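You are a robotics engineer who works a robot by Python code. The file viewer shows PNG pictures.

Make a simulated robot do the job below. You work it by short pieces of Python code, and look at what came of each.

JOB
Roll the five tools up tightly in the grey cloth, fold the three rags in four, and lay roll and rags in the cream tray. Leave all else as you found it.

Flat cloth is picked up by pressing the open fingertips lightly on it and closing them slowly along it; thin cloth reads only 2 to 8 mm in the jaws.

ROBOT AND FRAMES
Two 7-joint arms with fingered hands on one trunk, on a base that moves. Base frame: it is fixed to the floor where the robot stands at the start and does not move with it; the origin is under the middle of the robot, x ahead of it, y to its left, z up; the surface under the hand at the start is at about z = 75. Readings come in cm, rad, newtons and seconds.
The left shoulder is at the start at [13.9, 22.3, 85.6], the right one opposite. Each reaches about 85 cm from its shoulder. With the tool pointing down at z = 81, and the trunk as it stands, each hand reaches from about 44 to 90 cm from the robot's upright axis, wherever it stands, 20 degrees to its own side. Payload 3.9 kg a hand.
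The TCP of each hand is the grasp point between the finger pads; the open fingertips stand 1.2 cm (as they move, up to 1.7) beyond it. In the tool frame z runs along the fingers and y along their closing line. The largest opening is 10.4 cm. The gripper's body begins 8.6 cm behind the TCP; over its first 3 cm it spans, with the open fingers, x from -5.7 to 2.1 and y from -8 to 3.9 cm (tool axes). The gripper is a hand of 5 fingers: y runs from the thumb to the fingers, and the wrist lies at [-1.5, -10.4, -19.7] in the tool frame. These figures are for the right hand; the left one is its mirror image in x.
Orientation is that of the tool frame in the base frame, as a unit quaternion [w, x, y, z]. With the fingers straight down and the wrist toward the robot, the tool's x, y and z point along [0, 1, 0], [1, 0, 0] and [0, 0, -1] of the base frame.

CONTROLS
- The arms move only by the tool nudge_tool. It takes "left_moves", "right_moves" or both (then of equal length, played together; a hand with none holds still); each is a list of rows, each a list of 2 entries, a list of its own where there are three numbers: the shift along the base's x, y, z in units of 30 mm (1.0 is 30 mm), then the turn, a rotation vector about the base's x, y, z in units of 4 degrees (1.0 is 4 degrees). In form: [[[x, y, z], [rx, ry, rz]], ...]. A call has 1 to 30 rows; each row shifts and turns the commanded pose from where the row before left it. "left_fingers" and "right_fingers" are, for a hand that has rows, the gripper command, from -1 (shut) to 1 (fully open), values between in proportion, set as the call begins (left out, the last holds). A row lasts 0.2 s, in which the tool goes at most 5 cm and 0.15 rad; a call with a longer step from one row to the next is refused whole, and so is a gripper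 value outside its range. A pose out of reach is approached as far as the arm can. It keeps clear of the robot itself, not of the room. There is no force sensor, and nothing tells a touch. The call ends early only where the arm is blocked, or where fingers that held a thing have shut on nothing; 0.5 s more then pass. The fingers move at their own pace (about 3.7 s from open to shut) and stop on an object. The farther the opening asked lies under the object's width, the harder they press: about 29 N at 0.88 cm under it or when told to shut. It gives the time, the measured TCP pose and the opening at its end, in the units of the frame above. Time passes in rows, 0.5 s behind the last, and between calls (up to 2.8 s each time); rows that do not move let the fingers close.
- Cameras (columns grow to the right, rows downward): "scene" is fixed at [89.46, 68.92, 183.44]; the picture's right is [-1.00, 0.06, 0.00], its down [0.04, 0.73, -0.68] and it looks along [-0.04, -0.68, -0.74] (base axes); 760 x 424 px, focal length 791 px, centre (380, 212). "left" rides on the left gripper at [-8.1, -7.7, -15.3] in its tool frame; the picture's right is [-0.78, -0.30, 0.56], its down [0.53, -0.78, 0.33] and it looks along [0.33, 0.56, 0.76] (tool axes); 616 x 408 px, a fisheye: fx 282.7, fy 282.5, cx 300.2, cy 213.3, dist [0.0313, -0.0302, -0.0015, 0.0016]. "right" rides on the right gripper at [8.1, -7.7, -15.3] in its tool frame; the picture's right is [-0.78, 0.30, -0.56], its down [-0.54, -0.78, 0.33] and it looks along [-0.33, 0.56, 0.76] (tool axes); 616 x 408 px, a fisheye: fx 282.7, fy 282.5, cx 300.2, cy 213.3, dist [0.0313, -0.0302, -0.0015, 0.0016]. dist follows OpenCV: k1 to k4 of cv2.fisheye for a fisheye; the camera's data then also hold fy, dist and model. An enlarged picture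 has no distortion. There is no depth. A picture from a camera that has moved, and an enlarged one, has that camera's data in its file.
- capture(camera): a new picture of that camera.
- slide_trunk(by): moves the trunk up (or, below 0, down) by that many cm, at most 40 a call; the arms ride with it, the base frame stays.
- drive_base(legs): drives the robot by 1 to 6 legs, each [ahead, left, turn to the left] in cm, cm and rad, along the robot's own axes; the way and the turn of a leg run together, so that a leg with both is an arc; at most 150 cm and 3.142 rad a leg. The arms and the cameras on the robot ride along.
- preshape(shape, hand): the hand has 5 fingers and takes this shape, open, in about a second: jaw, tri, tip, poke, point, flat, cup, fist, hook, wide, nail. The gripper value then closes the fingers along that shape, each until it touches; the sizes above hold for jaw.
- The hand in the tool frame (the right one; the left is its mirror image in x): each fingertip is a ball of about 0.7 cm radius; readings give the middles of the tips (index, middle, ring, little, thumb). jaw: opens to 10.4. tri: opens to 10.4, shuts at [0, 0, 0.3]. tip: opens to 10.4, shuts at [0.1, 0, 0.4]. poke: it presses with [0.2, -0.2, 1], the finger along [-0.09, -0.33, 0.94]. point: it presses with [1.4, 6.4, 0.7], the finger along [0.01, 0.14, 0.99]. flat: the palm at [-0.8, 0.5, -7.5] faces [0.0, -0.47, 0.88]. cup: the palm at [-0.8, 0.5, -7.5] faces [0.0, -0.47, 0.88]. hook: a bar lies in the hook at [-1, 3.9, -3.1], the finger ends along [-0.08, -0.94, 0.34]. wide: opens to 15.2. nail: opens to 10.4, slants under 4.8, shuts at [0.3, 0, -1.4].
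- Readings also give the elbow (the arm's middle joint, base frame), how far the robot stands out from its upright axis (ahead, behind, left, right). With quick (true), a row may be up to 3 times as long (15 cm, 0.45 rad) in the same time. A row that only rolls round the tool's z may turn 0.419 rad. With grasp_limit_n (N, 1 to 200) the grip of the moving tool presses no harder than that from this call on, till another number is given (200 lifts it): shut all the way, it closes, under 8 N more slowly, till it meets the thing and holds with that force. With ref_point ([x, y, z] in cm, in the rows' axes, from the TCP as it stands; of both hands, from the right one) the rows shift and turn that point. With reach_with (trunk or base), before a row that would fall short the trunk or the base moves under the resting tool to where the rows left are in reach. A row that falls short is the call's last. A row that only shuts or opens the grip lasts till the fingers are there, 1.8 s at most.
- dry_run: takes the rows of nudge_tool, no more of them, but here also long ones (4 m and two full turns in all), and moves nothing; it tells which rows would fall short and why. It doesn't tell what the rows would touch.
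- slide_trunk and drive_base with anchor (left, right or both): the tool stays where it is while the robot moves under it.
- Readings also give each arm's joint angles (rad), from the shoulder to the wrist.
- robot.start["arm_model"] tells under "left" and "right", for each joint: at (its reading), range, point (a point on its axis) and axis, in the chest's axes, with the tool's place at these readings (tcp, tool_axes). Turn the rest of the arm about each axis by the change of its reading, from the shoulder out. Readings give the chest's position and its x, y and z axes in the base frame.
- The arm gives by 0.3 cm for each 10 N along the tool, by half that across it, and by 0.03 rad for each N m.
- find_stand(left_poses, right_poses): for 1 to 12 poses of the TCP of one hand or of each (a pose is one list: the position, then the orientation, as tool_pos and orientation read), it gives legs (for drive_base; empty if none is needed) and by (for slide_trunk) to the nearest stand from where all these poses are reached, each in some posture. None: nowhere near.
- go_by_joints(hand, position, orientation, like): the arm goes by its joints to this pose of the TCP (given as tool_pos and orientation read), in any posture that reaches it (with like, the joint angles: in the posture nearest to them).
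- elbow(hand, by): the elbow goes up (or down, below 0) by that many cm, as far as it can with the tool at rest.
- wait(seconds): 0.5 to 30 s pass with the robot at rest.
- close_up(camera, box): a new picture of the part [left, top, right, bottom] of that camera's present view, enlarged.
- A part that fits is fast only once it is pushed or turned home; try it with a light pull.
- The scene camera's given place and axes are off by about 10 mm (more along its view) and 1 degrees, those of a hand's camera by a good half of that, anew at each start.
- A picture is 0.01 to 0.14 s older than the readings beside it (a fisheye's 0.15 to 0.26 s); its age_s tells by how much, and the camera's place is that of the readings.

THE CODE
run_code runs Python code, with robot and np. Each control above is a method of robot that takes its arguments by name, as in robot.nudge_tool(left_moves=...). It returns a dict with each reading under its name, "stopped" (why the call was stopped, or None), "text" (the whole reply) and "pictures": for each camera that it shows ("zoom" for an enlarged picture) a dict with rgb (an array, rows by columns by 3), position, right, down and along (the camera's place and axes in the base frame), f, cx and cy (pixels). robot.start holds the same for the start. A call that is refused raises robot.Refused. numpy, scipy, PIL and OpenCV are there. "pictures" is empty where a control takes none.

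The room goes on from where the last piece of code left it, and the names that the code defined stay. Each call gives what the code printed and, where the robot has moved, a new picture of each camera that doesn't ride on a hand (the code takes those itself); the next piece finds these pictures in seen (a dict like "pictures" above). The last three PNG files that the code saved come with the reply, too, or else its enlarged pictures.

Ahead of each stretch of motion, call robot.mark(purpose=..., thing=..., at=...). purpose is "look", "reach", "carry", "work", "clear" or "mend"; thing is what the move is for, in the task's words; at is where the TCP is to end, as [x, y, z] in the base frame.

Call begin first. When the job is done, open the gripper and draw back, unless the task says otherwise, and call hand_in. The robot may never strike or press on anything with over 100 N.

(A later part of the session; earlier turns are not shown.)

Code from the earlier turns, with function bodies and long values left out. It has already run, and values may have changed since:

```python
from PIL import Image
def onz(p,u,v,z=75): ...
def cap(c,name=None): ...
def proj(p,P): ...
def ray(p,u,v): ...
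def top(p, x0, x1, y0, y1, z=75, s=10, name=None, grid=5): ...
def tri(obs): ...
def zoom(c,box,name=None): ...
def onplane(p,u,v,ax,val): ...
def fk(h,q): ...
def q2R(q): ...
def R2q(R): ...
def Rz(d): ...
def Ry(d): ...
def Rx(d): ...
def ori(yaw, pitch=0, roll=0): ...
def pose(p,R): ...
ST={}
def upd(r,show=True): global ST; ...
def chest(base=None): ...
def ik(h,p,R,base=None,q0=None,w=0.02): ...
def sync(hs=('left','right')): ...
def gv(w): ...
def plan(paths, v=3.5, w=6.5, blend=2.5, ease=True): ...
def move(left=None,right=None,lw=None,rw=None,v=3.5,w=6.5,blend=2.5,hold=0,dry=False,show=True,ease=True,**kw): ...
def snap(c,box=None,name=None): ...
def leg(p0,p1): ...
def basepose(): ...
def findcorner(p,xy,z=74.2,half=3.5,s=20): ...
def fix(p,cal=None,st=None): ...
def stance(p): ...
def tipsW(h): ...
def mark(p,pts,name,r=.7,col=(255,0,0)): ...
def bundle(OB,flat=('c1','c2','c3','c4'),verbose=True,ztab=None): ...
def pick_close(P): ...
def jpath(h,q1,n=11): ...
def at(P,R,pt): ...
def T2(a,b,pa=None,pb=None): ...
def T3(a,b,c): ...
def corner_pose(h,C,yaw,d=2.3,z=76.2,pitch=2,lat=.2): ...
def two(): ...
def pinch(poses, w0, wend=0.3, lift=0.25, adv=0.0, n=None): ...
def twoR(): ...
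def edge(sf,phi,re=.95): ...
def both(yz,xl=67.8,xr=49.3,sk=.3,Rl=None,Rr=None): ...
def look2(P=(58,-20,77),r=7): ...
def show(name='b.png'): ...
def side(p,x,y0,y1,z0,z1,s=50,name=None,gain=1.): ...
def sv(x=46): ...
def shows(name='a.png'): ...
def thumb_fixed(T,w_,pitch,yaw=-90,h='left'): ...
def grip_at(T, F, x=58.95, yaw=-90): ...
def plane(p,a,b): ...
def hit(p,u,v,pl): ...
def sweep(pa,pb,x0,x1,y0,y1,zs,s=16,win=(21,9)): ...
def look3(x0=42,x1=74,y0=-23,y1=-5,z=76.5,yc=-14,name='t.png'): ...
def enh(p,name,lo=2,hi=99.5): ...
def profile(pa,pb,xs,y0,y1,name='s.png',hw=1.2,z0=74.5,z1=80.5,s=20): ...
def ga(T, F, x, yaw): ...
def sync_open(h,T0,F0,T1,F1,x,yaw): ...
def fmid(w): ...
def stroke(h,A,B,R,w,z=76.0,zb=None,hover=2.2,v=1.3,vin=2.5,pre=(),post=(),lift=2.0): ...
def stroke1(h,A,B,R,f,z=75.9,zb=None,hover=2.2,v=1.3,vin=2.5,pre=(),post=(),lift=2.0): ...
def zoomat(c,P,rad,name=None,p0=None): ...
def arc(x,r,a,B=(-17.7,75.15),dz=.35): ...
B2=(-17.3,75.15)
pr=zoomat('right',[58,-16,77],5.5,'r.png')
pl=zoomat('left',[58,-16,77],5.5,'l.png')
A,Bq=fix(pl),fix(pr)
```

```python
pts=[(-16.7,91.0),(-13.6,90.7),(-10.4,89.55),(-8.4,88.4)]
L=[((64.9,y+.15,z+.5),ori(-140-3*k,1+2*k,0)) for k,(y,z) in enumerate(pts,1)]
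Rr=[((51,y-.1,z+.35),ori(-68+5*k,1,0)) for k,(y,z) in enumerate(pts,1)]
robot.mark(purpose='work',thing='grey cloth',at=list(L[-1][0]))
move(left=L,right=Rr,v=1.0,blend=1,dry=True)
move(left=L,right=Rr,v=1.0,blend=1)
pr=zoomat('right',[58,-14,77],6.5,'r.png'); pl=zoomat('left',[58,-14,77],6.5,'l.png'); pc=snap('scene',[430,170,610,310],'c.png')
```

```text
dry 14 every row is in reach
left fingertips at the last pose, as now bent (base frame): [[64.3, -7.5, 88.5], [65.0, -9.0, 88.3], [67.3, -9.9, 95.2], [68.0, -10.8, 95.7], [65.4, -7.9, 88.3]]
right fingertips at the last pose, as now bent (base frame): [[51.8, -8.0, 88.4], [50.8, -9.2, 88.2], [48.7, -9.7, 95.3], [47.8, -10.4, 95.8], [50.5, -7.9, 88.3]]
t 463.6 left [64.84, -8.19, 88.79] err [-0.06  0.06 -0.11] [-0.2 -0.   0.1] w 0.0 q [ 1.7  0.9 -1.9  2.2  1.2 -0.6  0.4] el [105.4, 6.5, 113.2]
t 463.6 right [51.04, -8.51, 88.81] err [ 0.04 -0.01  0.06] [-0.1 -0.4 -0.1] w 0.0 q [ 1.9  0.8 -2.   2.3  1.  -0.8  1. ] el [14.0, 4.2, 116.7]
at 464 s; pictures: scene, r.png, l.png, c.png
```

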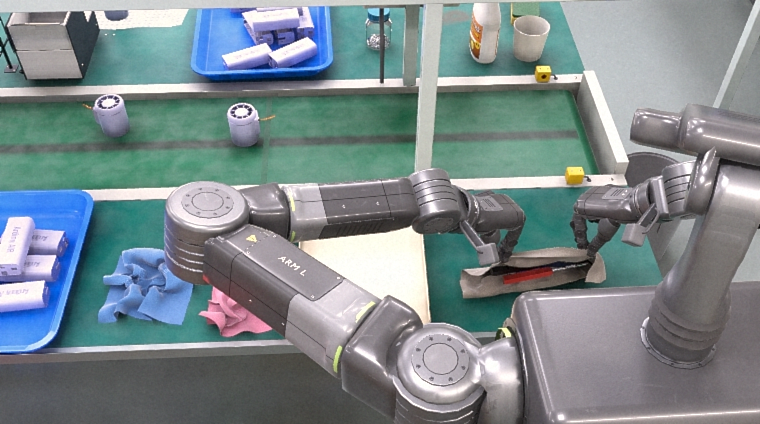

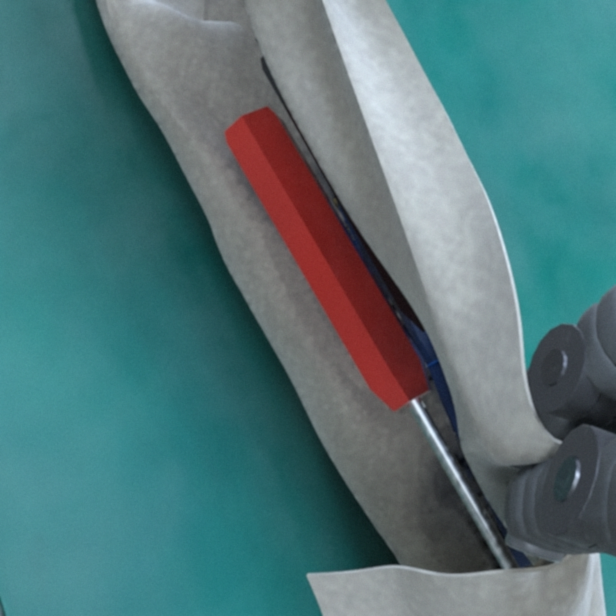

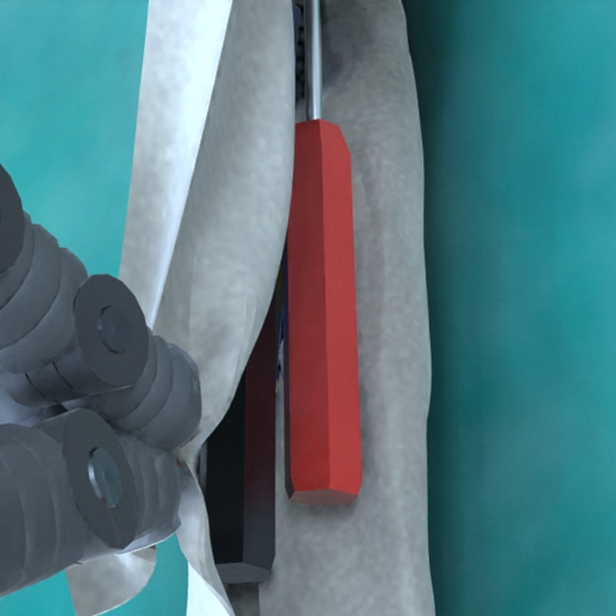

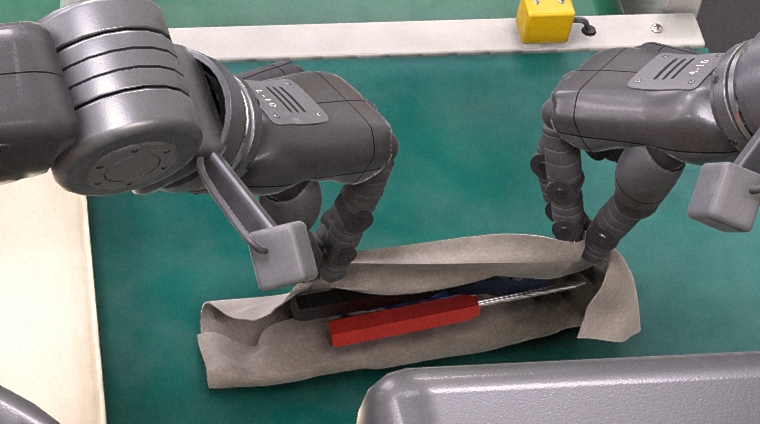

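```python
A,Bq,C=fix(pl),fix(pr),fix(pc)
for n,a,b in [('red neck',(314,120),(411,401)),('red butt',(323,496),(250,122))]:
    print(n,tri([(A,*a),(Bq,*b)]))
print('red butt2',tri([(A,323,496),(C,331,332)]),'black butt',tri([(A,238,570),(C,296,305)]))
print('near wall',onz(A,430,400,75.9),onz(A,424,200,75.9),onz(Bq,215,240,75.9))
```

```text
red neck (array([ 53.89, -12.7 ,  78.05]), [0.01, 0.01])
red butt (array([ 62.39, -11.88,  77.06]), [0.03, 0.03])
red butt2 (array([ 62.78, -10.94,  78.52]), [0.04, 0.04]) black butt (array([65.43, -9.39, 83.12]), [0.05, 0.05])
near wall [ 59.98 -10.24  75.9 ] [ 55.17 -10.87  75.9 ] [ 59.77 -10.34  75.9 ]
at 464 s; pictures: none, as the robot has not moved
```

```python
L=[((64.9,-5.9,86.4),ori(-156,12,0)),((65,-4.2,83.3),ori(-160,15,0)),((65,-3.5,79.8),ori(-164,18,0)),((65,-3.9,76.9),ori(-166,18,0))]
Rr=[((51,-6.4,86.3),ori(-46,2,0)),((51,-4.9,83.2),ori(-45,2,0)),((51,-4.3,79.7),ori(-44,2,0)),((51,-4.8,76.7),ori(-44,2,0))]
robot.mark(purpose='work',thing='grey cloth',at=[65,-3.9,76.9])
move(left=L,right=Rr,v=1.3,blend=1,dry=True)
move(left=L,right=Rr,v=1.3,blend=1)
pr=zoomat('right',[57,-10,77],9,'r.png'); pl=zoomat('left',[57,-10,77],9,'l.png'); pc=snap('scene',[430,190,610,320],'c.png')
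```

```text
dry 12 every row is in reach
left fingertips at the last pose, as now bent (base frame): [[64.7, -3.0, 76.5], [64.7, -4.7, 76.4], [67.9, -5.8, 82.9], [68.4, -6.8, 83.4], [65.5, -3.8, 76.2]]
right fingertips at the last pose, as now bent (base frame): [[51.8, -4.2, 76.3], [50.9, -5.5, 76.2], [48.7, -6.1, 83.2], [47.8, -6.8, 83.7], [50.4, -4.2, 76.2]]
t 466.6 left [64.91, -3.91, 76.78] err [-0.09 -0.01 -0.12] [-0.1  0.1  0.3] w 0.0 q [ 1.5  0.9 -2.1  2.1  1.1 -0.1  0. ] el [105.3, 6.7, 108.3]
t 466.6 right [51.03, -4.71, 76.72] err [0.03 0.09 0.02] [ 0.4 -0.2  0.3] w 0.0 q [ 1.5  0.8 -2.   2.2  0.5 -0.8  1.1] el [14.1, 4.0, 108.1]
at 467 s; pictures: scene, r.png, l.png, c.png
```

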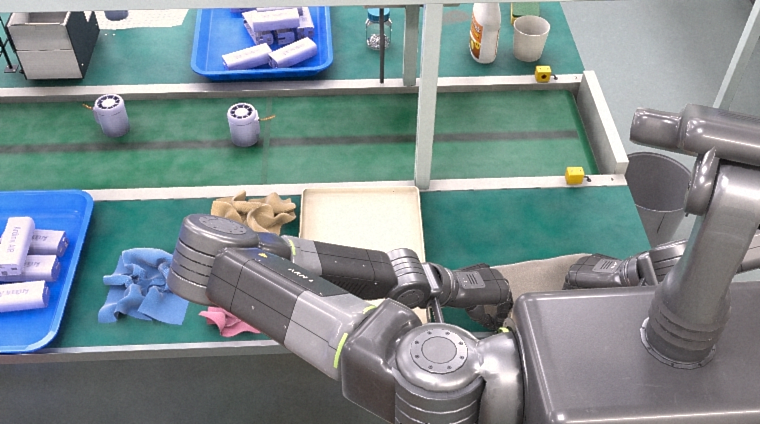

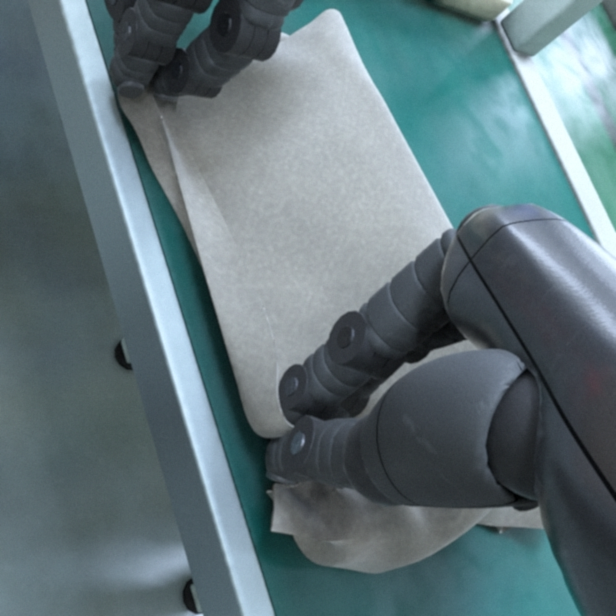

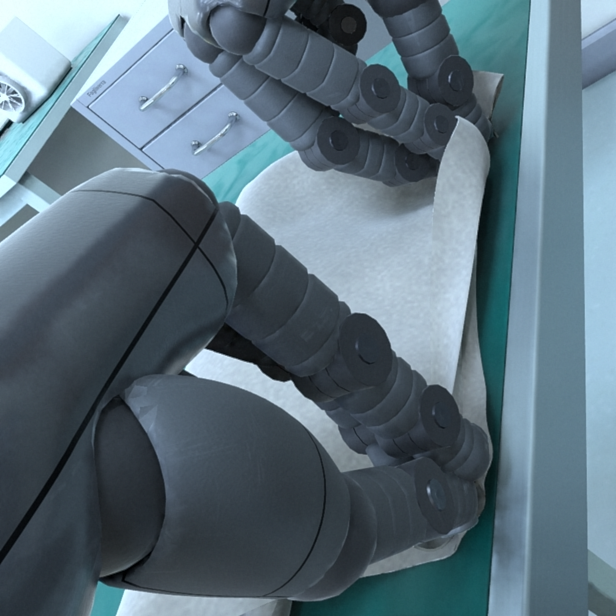

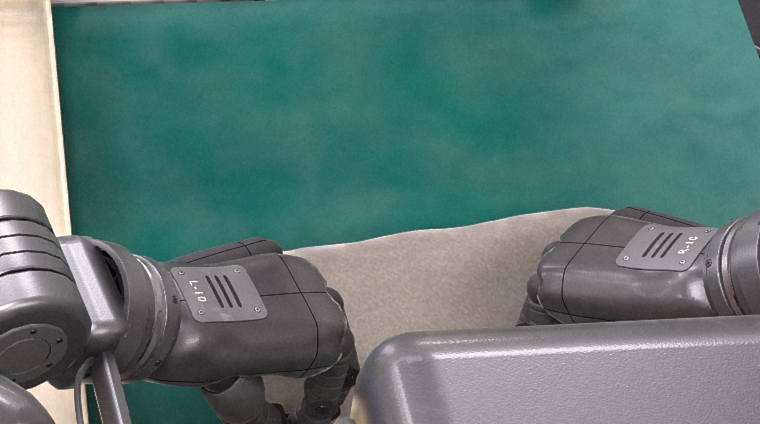

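```python
robot.mark(purpose='reach',thing='roll',at=[58.5,-12.6,83])
move(right=[((51,-4.6,77.0),None)],rw=1.8,v=.2,hold=1,show=False)
move(right=[((50.8,-4.3,80),None),((50,-10,84),ori(-66,0,0))],v=[1.2,2],blend=1,rw=7.2)
pa=zoomat('right',[57,-11,77],11,'a.png')
move(right=[((58.5,-12.6,83),ori(-84,0,0))],dry=True)
move(right=[((58.5,-12.6,83),ori(-84,0,0))],v=2)
pb=zoomat('right',[58,-11,77],11,'b.png'); pc=snap('scene',[430,190,610,320])
profile(pa,pb,[53,56,58.5,61],-18,-3,'s.png',hw=.9,z1=80)
```

```text
t 469.8 right [49.97, -9.99, 84.11] err [-0.03  0.01  0.11] [ 0.2 -0.2  0.1] w 7.21 q [ 1.7  0.7 -1.9  2.2  0.7 -1.1  1.3] el [15.3, 2.6, 112.2]
dry 4 every row is in reach
right fingertips at the last pose, as now bent (base frame): [[59.9, -16.6, 82.6], [58.1, -16.9, 82.6], [55.9, -12.1, 88.5], [54.7, -12.2, 89.2], [58.0, -8.2, 82.7]]
t 471.8 right [58.55, -12.57, 83.01] err [0.05 0.03 0.01] [-0.1 -0.   0.2] w 7.21 q [ 1.6  0.4 -1.8  2.   0.7 -1.4  1.7] el [26.4, -3.2, 109.8]
at 472 s; pictures: scene, a.png, b.png, s.png
```

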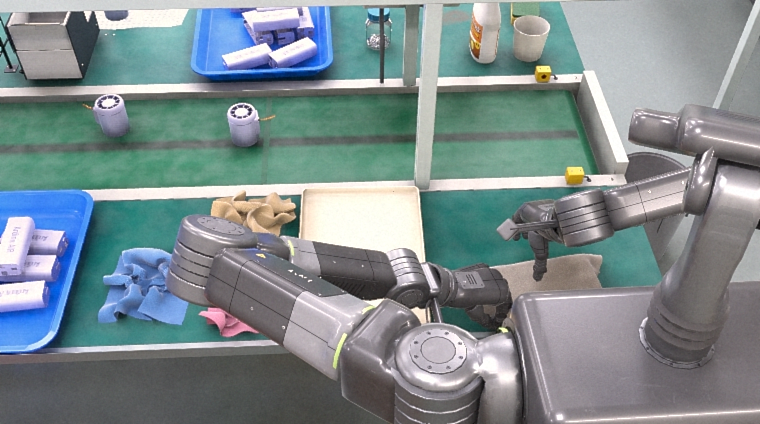

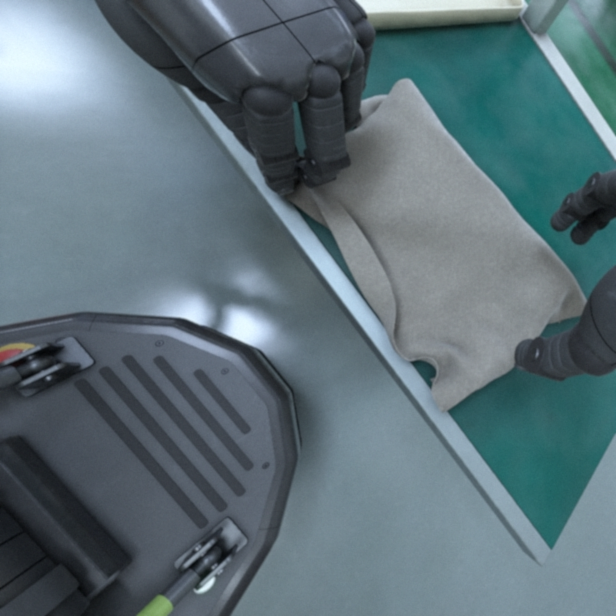

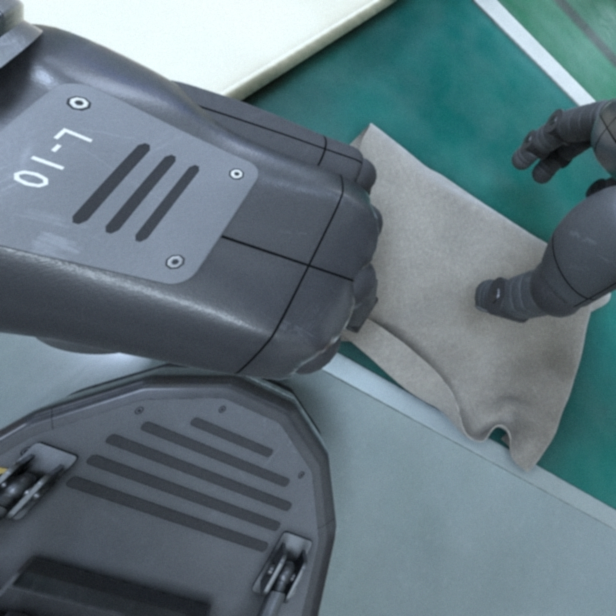

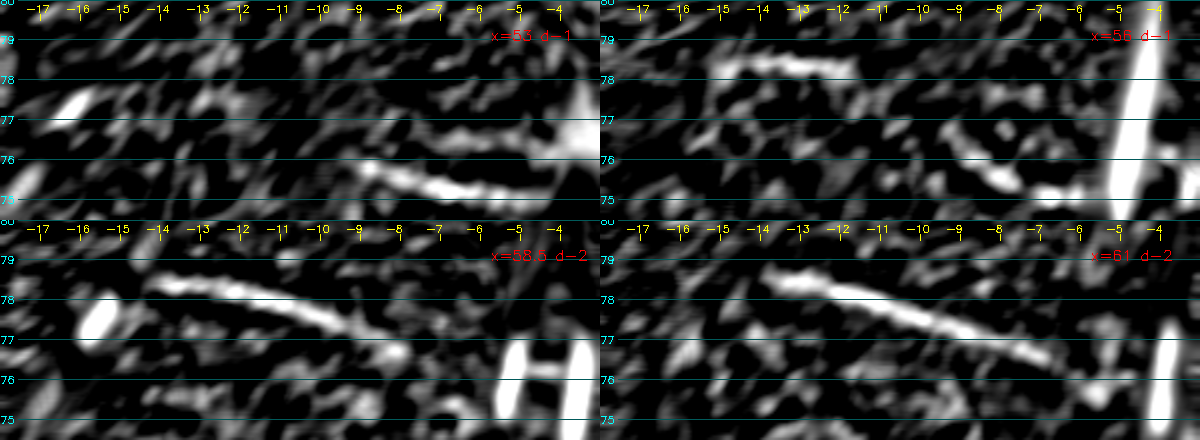

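```python
RG=ori(-84,-.3,4)
robot.mark(purpose='reach',thing='roll',at=[58.3,-12.95,76.2])
Lp=ori(-168,28,0)
A1=dict(left=[((65.2,-4.1,77.3),Lp)],right=[((58.3,-12.35,78.2),RG)])
A2=dict(left=[((65.2,-5.4,77.2),Lp)],right=[((58.35,-12.95,76.18),RG)])
move(left=A1['left']+A2['left'],right=A1['right']+A2['right'],v=1.5,dry=True)
move(**A1,v=1.5,rw=7.6)
move(**A2,v=.7,rw=6.1,ease=False)
print(tipsW('right').round(2))
pb=zoomat('right',[58,-12,77],6,'a.png')
for k in range(2):
    r=upd(robot.nudge_tool(right_moves=[[[0,0,0],[0,0,0]]]*4,right_fingers=-1,grasp_limit_n=10),False); print(ST['right_grip_width'],ST['right_tool_pos'],r['stopped'])
print(tipsW('right').round(2))
pb=zoomat('right',[58,-12,77],7,'b.png'); pl=zoomat('left',[58,-12,77],7,'l.png'); pc=snap('scene',[430,190,610,320])
```

```text
dry 6 every row is in reach
left fingertips at the last pose, as now bent (base frame): [[64.9, -4.5, 76.8], [64.8, -6.2, 76.8], [69.0, -7.2, 82.7], [69.6, -8.2, 83.1], [65.6, -5.3, 76.4]]
right fingertips at the last pose, as now bent (base frame): [[59.7, -17.0, 75.9], [58.0, -17.3, 75.7], [55.4, -12.5, 81.5], [54.2, -12.6, 82.1], [57.9, -8.5, 75.9]]
t 474.1 left [65.1, -4.13, 77.13] err [-0.1  -0.03 -0.17] [0.1 0.1 0. ] w 0.0 q [ 1.6  0.9 -2.3  2.   1.   0.3  0.1] el [104.7, 5.9, 110.0]
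t 474.1 right [58.26, -12.33, 78.23] err [-0.04  0.02  0.03] [-0.2 -0.2  0.3] w 7.66 q [ 1.5  0.4 -1.9  2.   0.6 -1.3  1.8] el [25.2, -2.3, 106.8]
t 475.4 left [65.11, -5.38, 77.09] err [-0.09  0.02 -0.11] [0.1 0.1 0. ] w 0.0 q [ 1.6  0.9 -2.3  2.   0.9  0.3  0.2] el [104.4, 5.5, 109.9]
t 475.4 right [58.32, -12.98, 76.27] err [-0.03 -0.03  0.09] [-0.3 -0.2  0.3] w 5.07 q [ 1.5  0.4 -1.9  1.9  0.6 -1.2  1.8] el [25.5, -2.2, 105.5]
[[ 59.49 -16.17  75.94]
 [ 57.89 -16.19  75.86]
 [ 55.37 -12.63  82.1 ]
 [ 54.2  -12.62  82.6 ]
 [ 58.1   -9.83  76.04]]
3.73 [58.33, -12.95, 76.25] None
2.72 [58.36, -12.93, 76.36] None
[[ 59.45 -14.49  76.11]
 [ 57.74 -14.91  76.  ]
 [ 55.37 -12.91  82.68]
 [ 54.08 -12.9   83.17]
 [ 58.2  -10.94  76.22]]
at 479 s; pictures: scene, a.png, b.png, l.png
```

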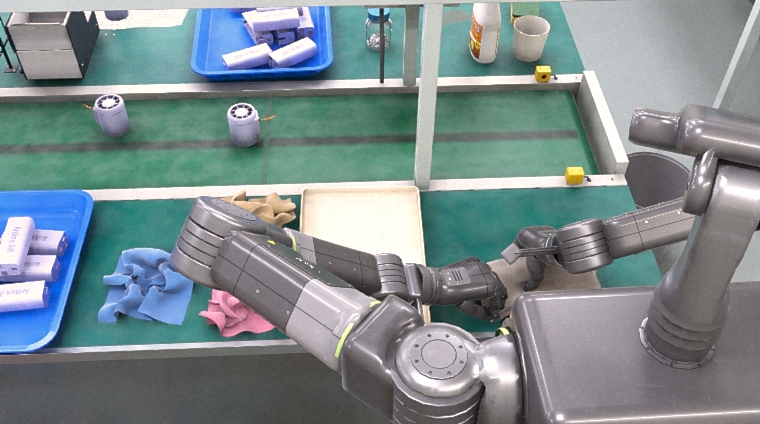

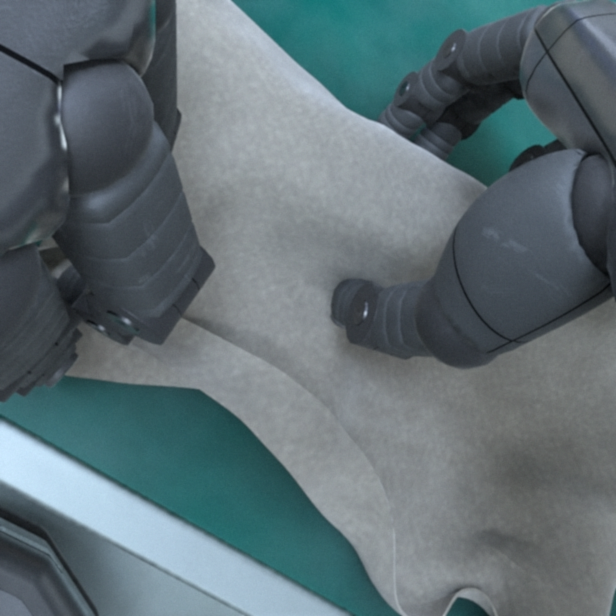

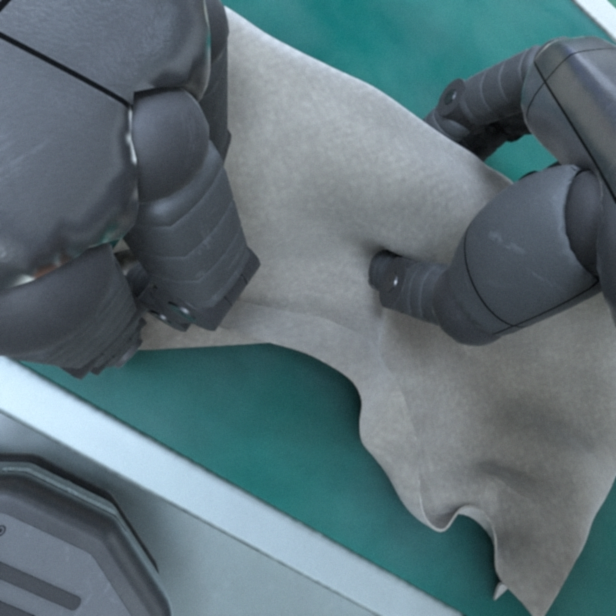

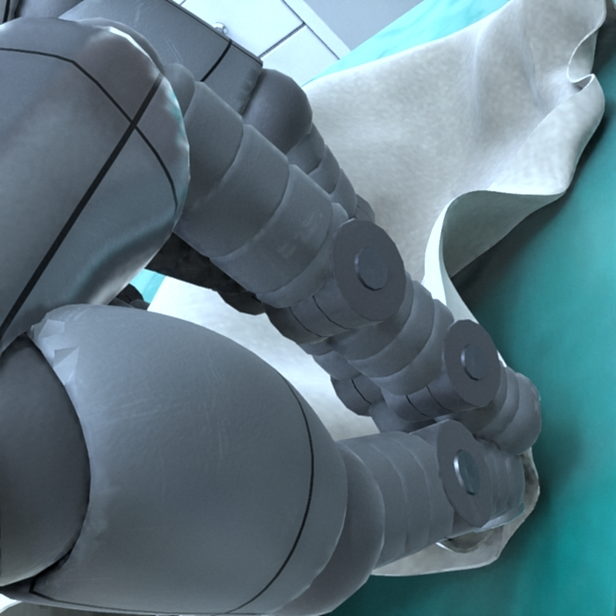

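```python
robot.mark(purpose='clear',thing='grey cloth',at=[80,-8,84])
move(left=[((65.2,-5.2,77.5),None)],lw=1.8,v=.2,hold=1,show=False)
L=[((66.5,-4.5,80),None),((82,-12,81.5),ori(-150,22,0))]
move(left=L,v=[1.2,2.5],blend=1.5,dry=True)
move(left=L,v=[1.2,2.5],blend=1.5)
print(ST['right_grip_width'],tipsW('right').round(2))
pl=zoomat('left',[62,-12,77],7,'l.png'); pr=zoomat('right',[58,-11,77],13,'r.png'); pc=snap('scene',[430,190,610,320],'c.png')
```

```text
dry 11 every row is in reach
left fingertips at the last pose, as now bent (base frame): [[80.0, -12.0, 81.6], [80.8, -13.6, 81.6], [85.5, -12.8, 86.3], [86.3, -13.6, 86.8], [83.2, -11.3, 80.4]]
t 482.5 left [81.91, -12.03, 81.33] err [-0.09 -0.03 -0.17] [-0.3  0.   0.1] w 1.89 q [ 2.   1.2 -2.5  1.9  0.2  0.3  1.1] el [110.7, 15.0, 114.6]
2.48 [[ 59.46 -14.58  76.09]
 [ 57.79 -14.77  76.01]
 [ 55.37 -12.94  82.7 ]
 [ 54.08 -12.93  83.19]
 [ 58.2  -10.97  76.14]]
at 483 s; pictures: scene, l.png, r.png, c.png
```

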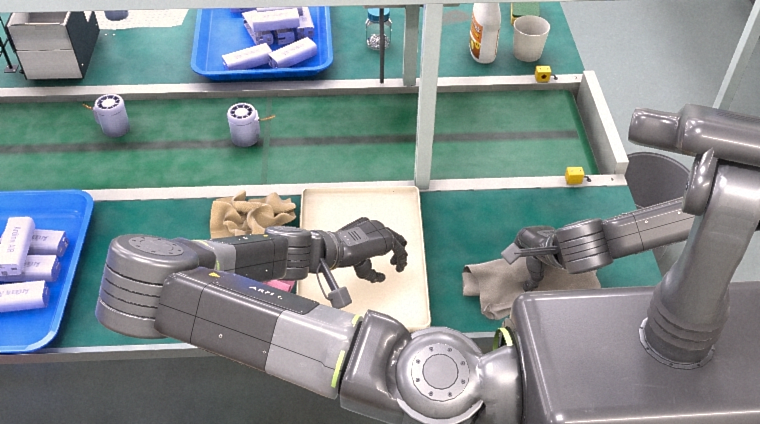

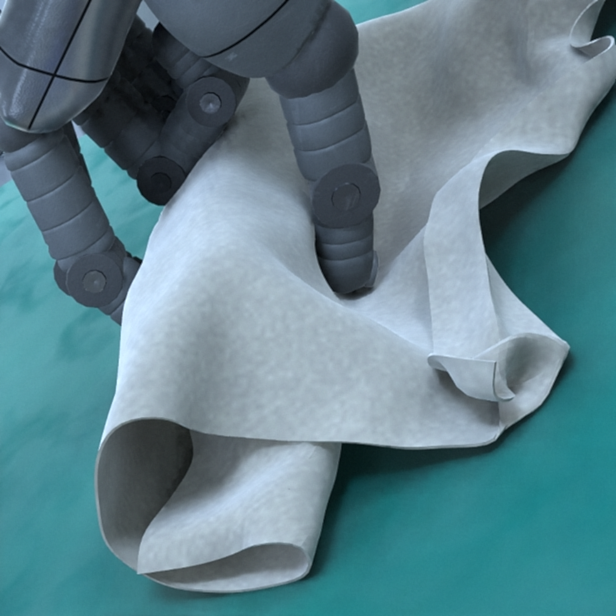

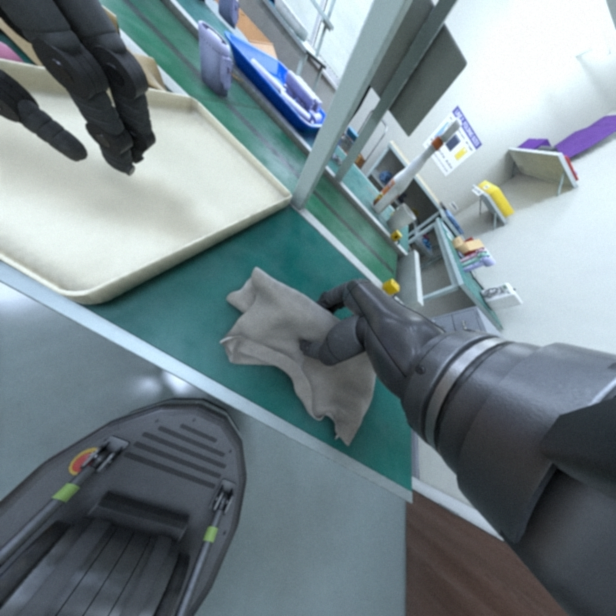

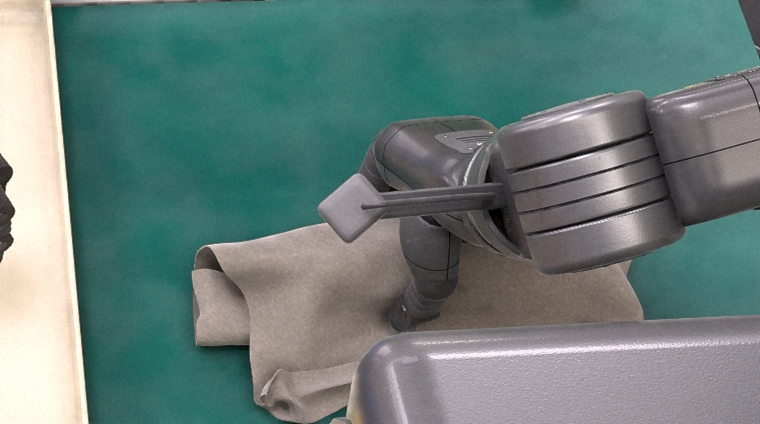

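```python
robot.mark(purpose='carry',thing='roll',at=[58.35,-12.95,77.8])
move(right=[((58.35,-12.95,77.8),None)],v=.3,hold=2)
print(ST['right_grip_width'],tipsW('right').round(2))
pl=zoomat('left',[60,-12,77],8,'l.png'); pr=zoomat('right',[58,-11,77],8,'r.png'); pc=snap('scene',[430,190,610,320],'c.png')
```

```text
t 484.9 right [58.33, -12.97, 77.85] err [-0.02 -0.02  0.05] [-0.2 -0.2  0.3] w 1.86 q [ 1.5  0.4 -1.9  1.9  0.6 -1.3  1.7] el [25.2, -2.3, 106.4]
1.86 [[ 59.43 -14.23  77.57]
 [ 57.57 -14.64  77.4 ]
 [ 55.38 -12.92  84.22]
 [ 54.09 -12.94  84.68]
 [ 58.27 -11.53  77.63]]
at 485 s; pictures: scene, l.png, r.png, c.png
```

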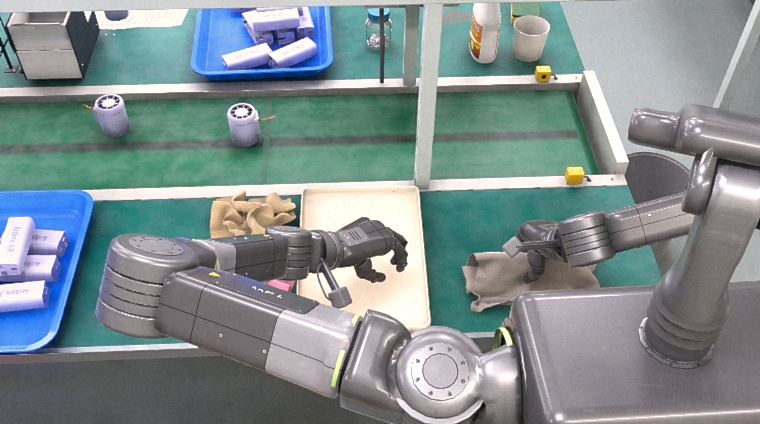

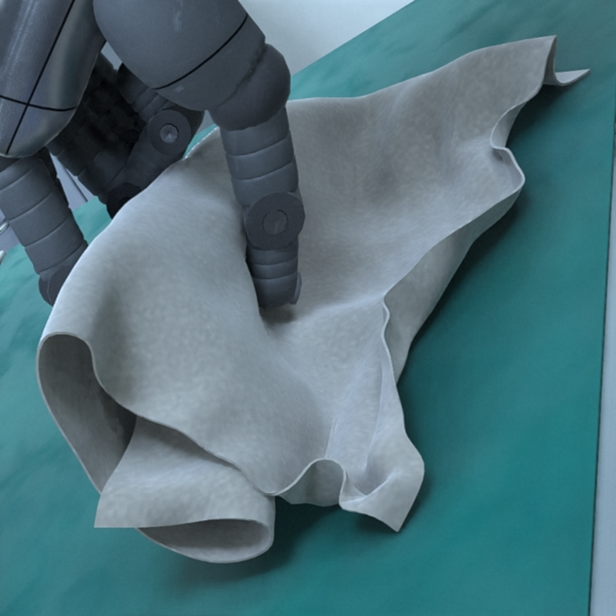

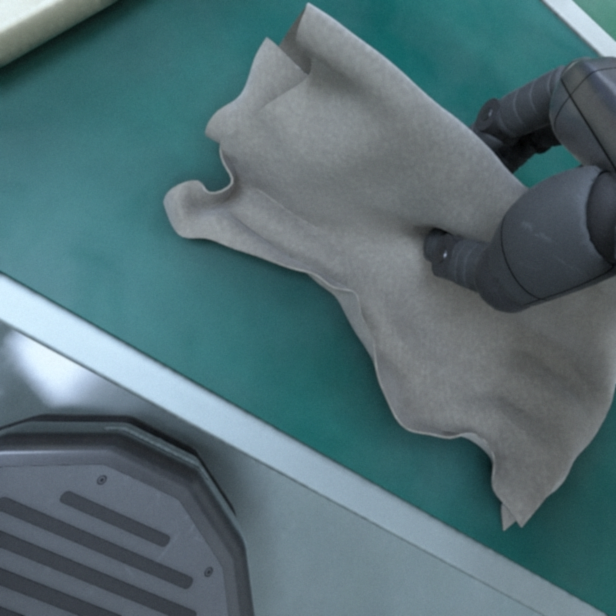

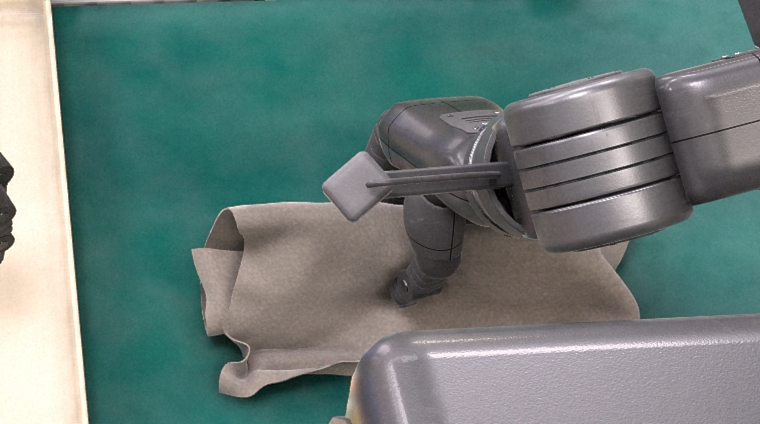

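```python
robot.mark(purpose='carry',thing='roll',at=[58.35,-13.2,79.8])
move(right=[((58.35,-13.2,79.8),None)],v=.4,hold=2)
print(ST['right_grip_width'],tipsW('right').round(2))
pl=zoomat('left',[60,-12,78],8,'l.png'); pr=zoomat('right',[58,-11,79],8,'r.png'); pc=snap('scene',[430,190,610,320],'c.png')
```

```text
t 487.1 right [58.37, -13.18, 79.84] err [0.02 0.02 0.04] [-0.2 -0.2  0.3] w 1.83 q [ 1.5  0.4 -1.9  2.   0.6 -1.3  1.7] el [25.0, -2.4, 107.8]
1.83 [[ 59.47 -14.44  79.56]
 [ 57.61 -14.85  79.39]
 [ 55.42 -13.13  86.21]
 [ 54.13 -13.15  86.67]
 [ 58.31 -11.74  79.62]]
at 488 s; pictures: scene, l.png, r.png, c.png
```

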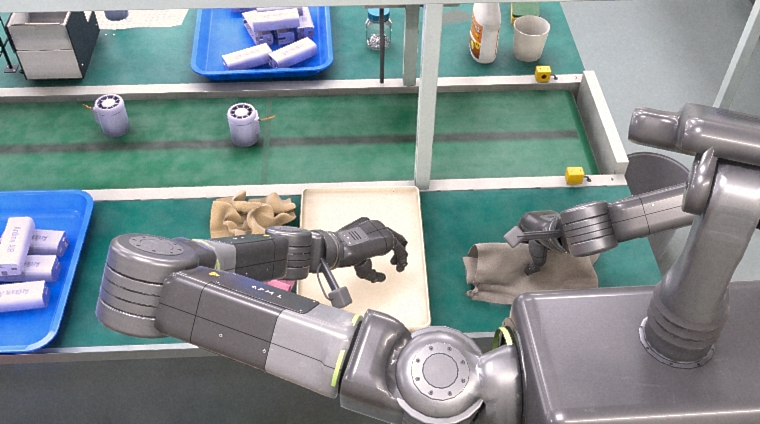

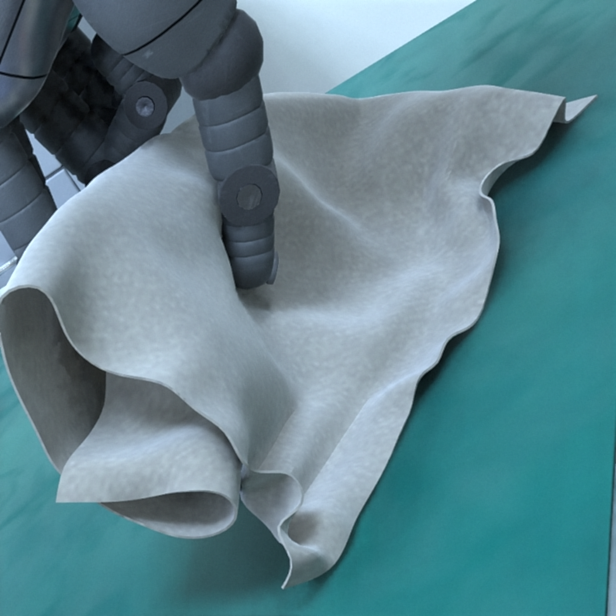

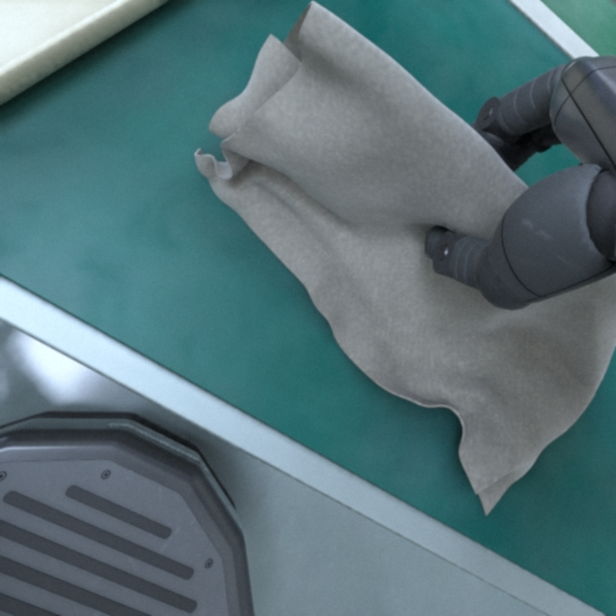

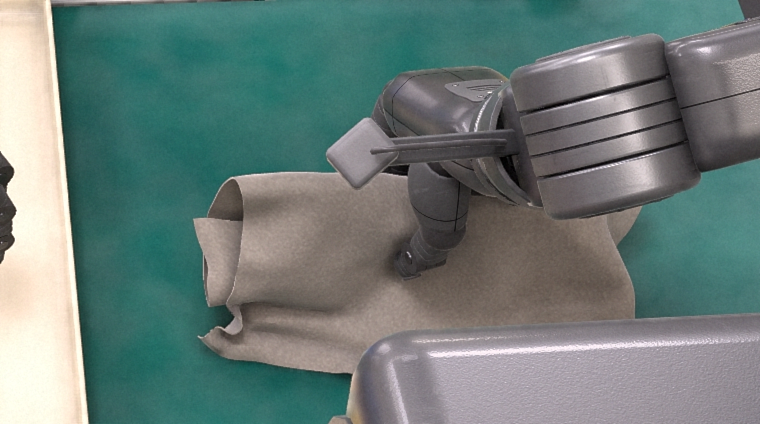

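```python
pt=snap('scene',[270,170,450,345],'t0.png')
Image.fromarray(top(fix(pt),70,100,-40,0,77.4,20,None,grid=2)).save('t.png')
robot.mark(purpose='carry',thing='roll',at=[86.5,-18.3,84])
Rr=[((60,-14,83),ori(-80,0,3)),((68,-16,84.5),ori(-50,3,2)),((78,-17.5,84.5),ori(-18,8,1)),((86.5,-18.3,84),ori(1,14,0))]
L=[((88,-11,84),None),((96,-10,86),ori(-145,15,0)),((102,-10,87),ori(-140,10,0)),((106,-10,87),ori(-140,8,0))]
move(left=L,right=Rr,v=1.6,w=4.5,blend=3,dry=True)
```

```text
dry 25 every row is in reach
left fingertips at the last pose, as now bent (base frame): [[104.1, -10.3, 86.7], [105.1, -11.7, 86.7], [108.6, -10.9, 92.3], [109.5, -11.7, 92.9], [107.2, -8.9, 86.3]]
right fingertips at the last pose, as now bent (base frame): [[87.9, -17.3, 84.0], [88.1, -19.1, 84.0], [84.5, -20.8, 90.3], [84.3, -22.0, 90.8], [85.1, -18.2, 83.5]]
at 488 s; pictures: scene, t0.png, t.png
```

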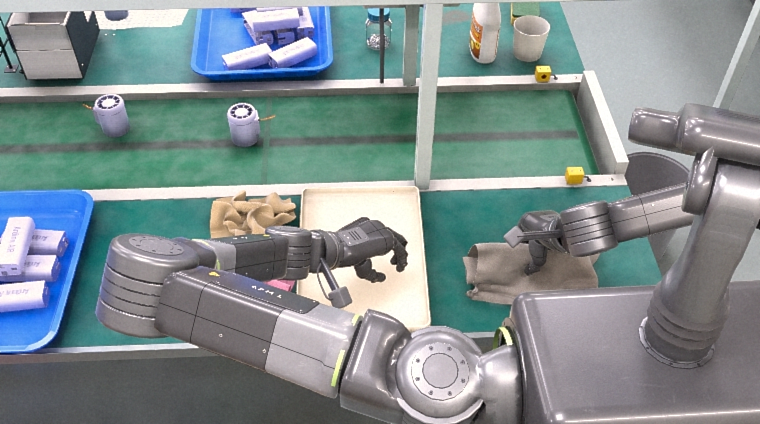

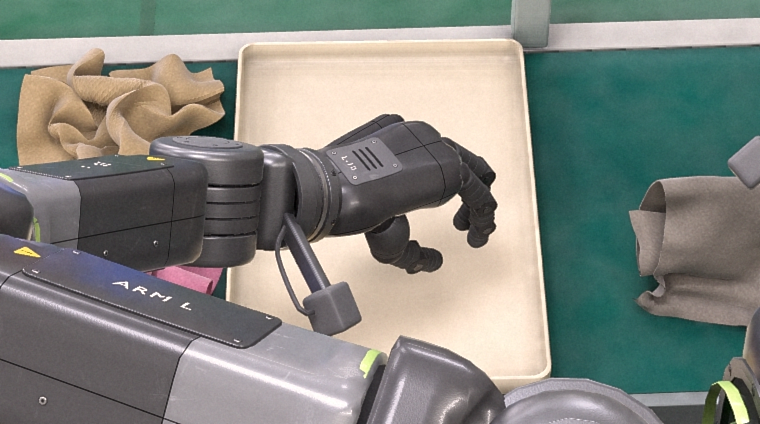

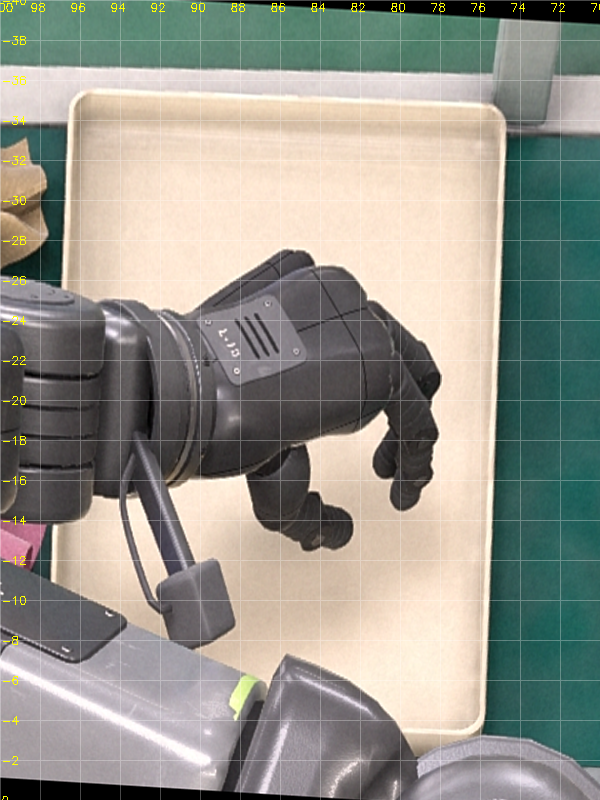

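```python
Rr=[((60,-14,83),ori(-80,0,3)),((68,-16,84.5),ori(-50,3,2)),((78,-17.3,84.5),ori(-20,8,2)),((86.5,-17.8,84),ori(-2,14,3))]
move(left=L,right=Rr,v=1.6,w=4.5,blend=3)
print(ST['right_grip_width'])
pl=zoomat('left',[86,-18,81],13,'l.png'); pr=zoomat('right',[85,-15,81],9,'r.png'); pc=snap('scene',[270,150,450,345],'c.png')
```

```text
t 493.6 left [105.94, -10.06, 86.74] err [-0.06 -0.06 -0.26] [-0.1  0.1 -0. ] w 1.89 q [ 2.1  1.6 -2.2  1.6 -0.8  1.   1.9] el [113.4, 26.8, 111.5]
t 493.6 right [86.54, -17.81, 83.98] err [ 0.04 -0.01 -0.02] [-0.2 -0.  -0. ] w 1.79 q [ 1.4 -0.3 -1.5  0.7  1.9 -0.8 -0.8] el [46.9, -1.7, 104.0]
1.79
at 494 s; pictures: scene, l.png, r.png, c.png
```

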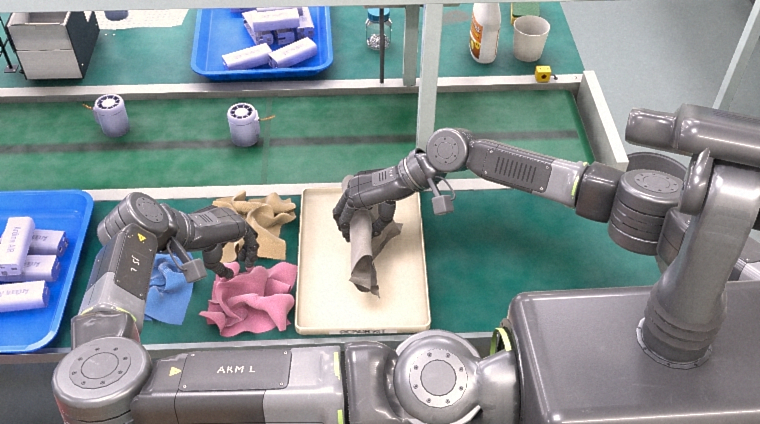

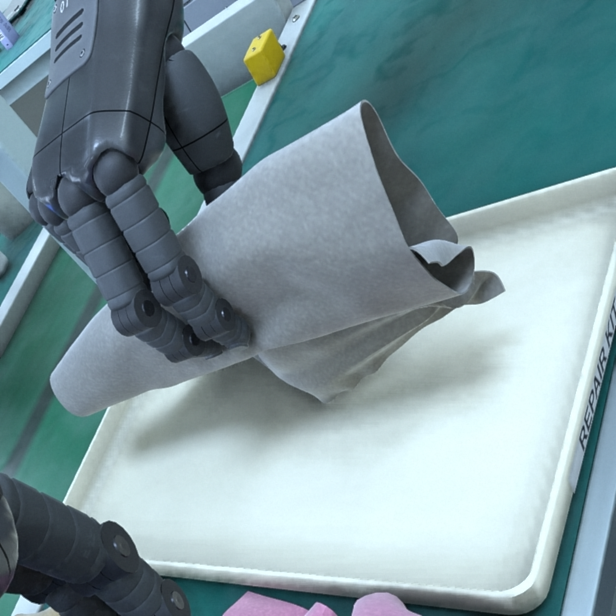

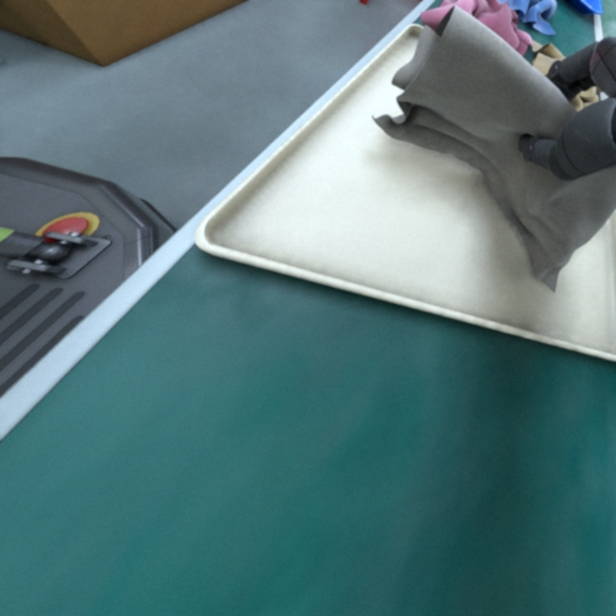

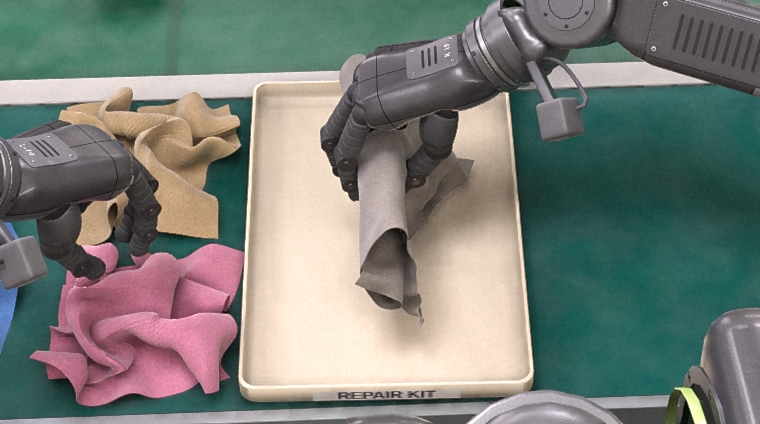

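```python
A,Bq,C=fix(pl),fix(pr),fix(pc)
print('near corner',tri([(A,503,290),(Bq,374,118),(C,422,322)]))
print('far corner',tri([(Bq,555,290),(C,474,160)]), tri([(A,328,404),(Bq,555,290),(C,474,160)]))
print('near top',tri([(A,365,102),(C,392,229)]))
print('near bottom',tri([(A,468,290),(C,388,308)]))
print(tipsW('right').round(2))
```

```text
near corner (array([84.07, -7.42, 79.33]), [0.35, 0.1, 0.39])
far corner (array([ 78.19, -26.91,  75.87]), [0.07, 0.07]) (array([ 78.45, -27.67,  70.88]), [5.27, 2.61, 2.74])
near top (array([86.03, -8.33, 89.72]), [0.08, 0.08])
near bottom (array([86.42, -7.52, 81.56]), [0.08, 0.08])
[[ 87.99 -16.93  84.02]
 [ 87.93 -18.8   83.87]
 [ 84.48 -20.5   90.12]
 [ 84.18 -21.76  90.58]
 [ 85.2  -17.65  83.41]]
at 494 s; pictures: none, as the robot has not moved
```

```python
robot.mark(purpose='carry',thing='roll',at=[92.5,-17.8,84.6])
Rr=[((90,-17.8,85.5),ori(-2,22,3)),((92.5,-17.8,84.6),ori(-2,28,3))]
move(right=Rr,v=1.4,w=3.5,dry=True)
move(right=Rr,v=1.4,w=3.5)
pl=zoomat('left',[89,-18,80],13,'l.png'); pr=zoomat('right',[88,-18,79],9,'r.png'); pc=snap('scene',[270,150,450,345],'c.png')
```

```text
dry 6 right hand would fall short: row 6 (row 6: joint 2 at its end (1 is at the shoulder); short by 0.8 cm and 0.017 rad; the last pose is in reach with the trunk moved by -10.0 cm; with reach_with the robot looks for a place from which the rows are in reach)
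right fingertips at the last pose, as now bent (base frame): [[94.0, -16.9, 85.0], [93.9, -18.7, 84.9], [89.0, -20.4, 90.1], [88.6, -21.6, 90.5], [91.3, -17.6, 83.8]]
t 495.2 right [91.82, -17.66, 84.88] err [-0.68  0.14  0.28] [-0.2  1.4  0.4] w 1.78 q [ 1.4 -0.4 -1.6  0.5  2.4 -0.7 -1.2] el [50.5, -0.0, 103.7]
at 496 s; pictures: scene, l.png, r.png, c.png
```

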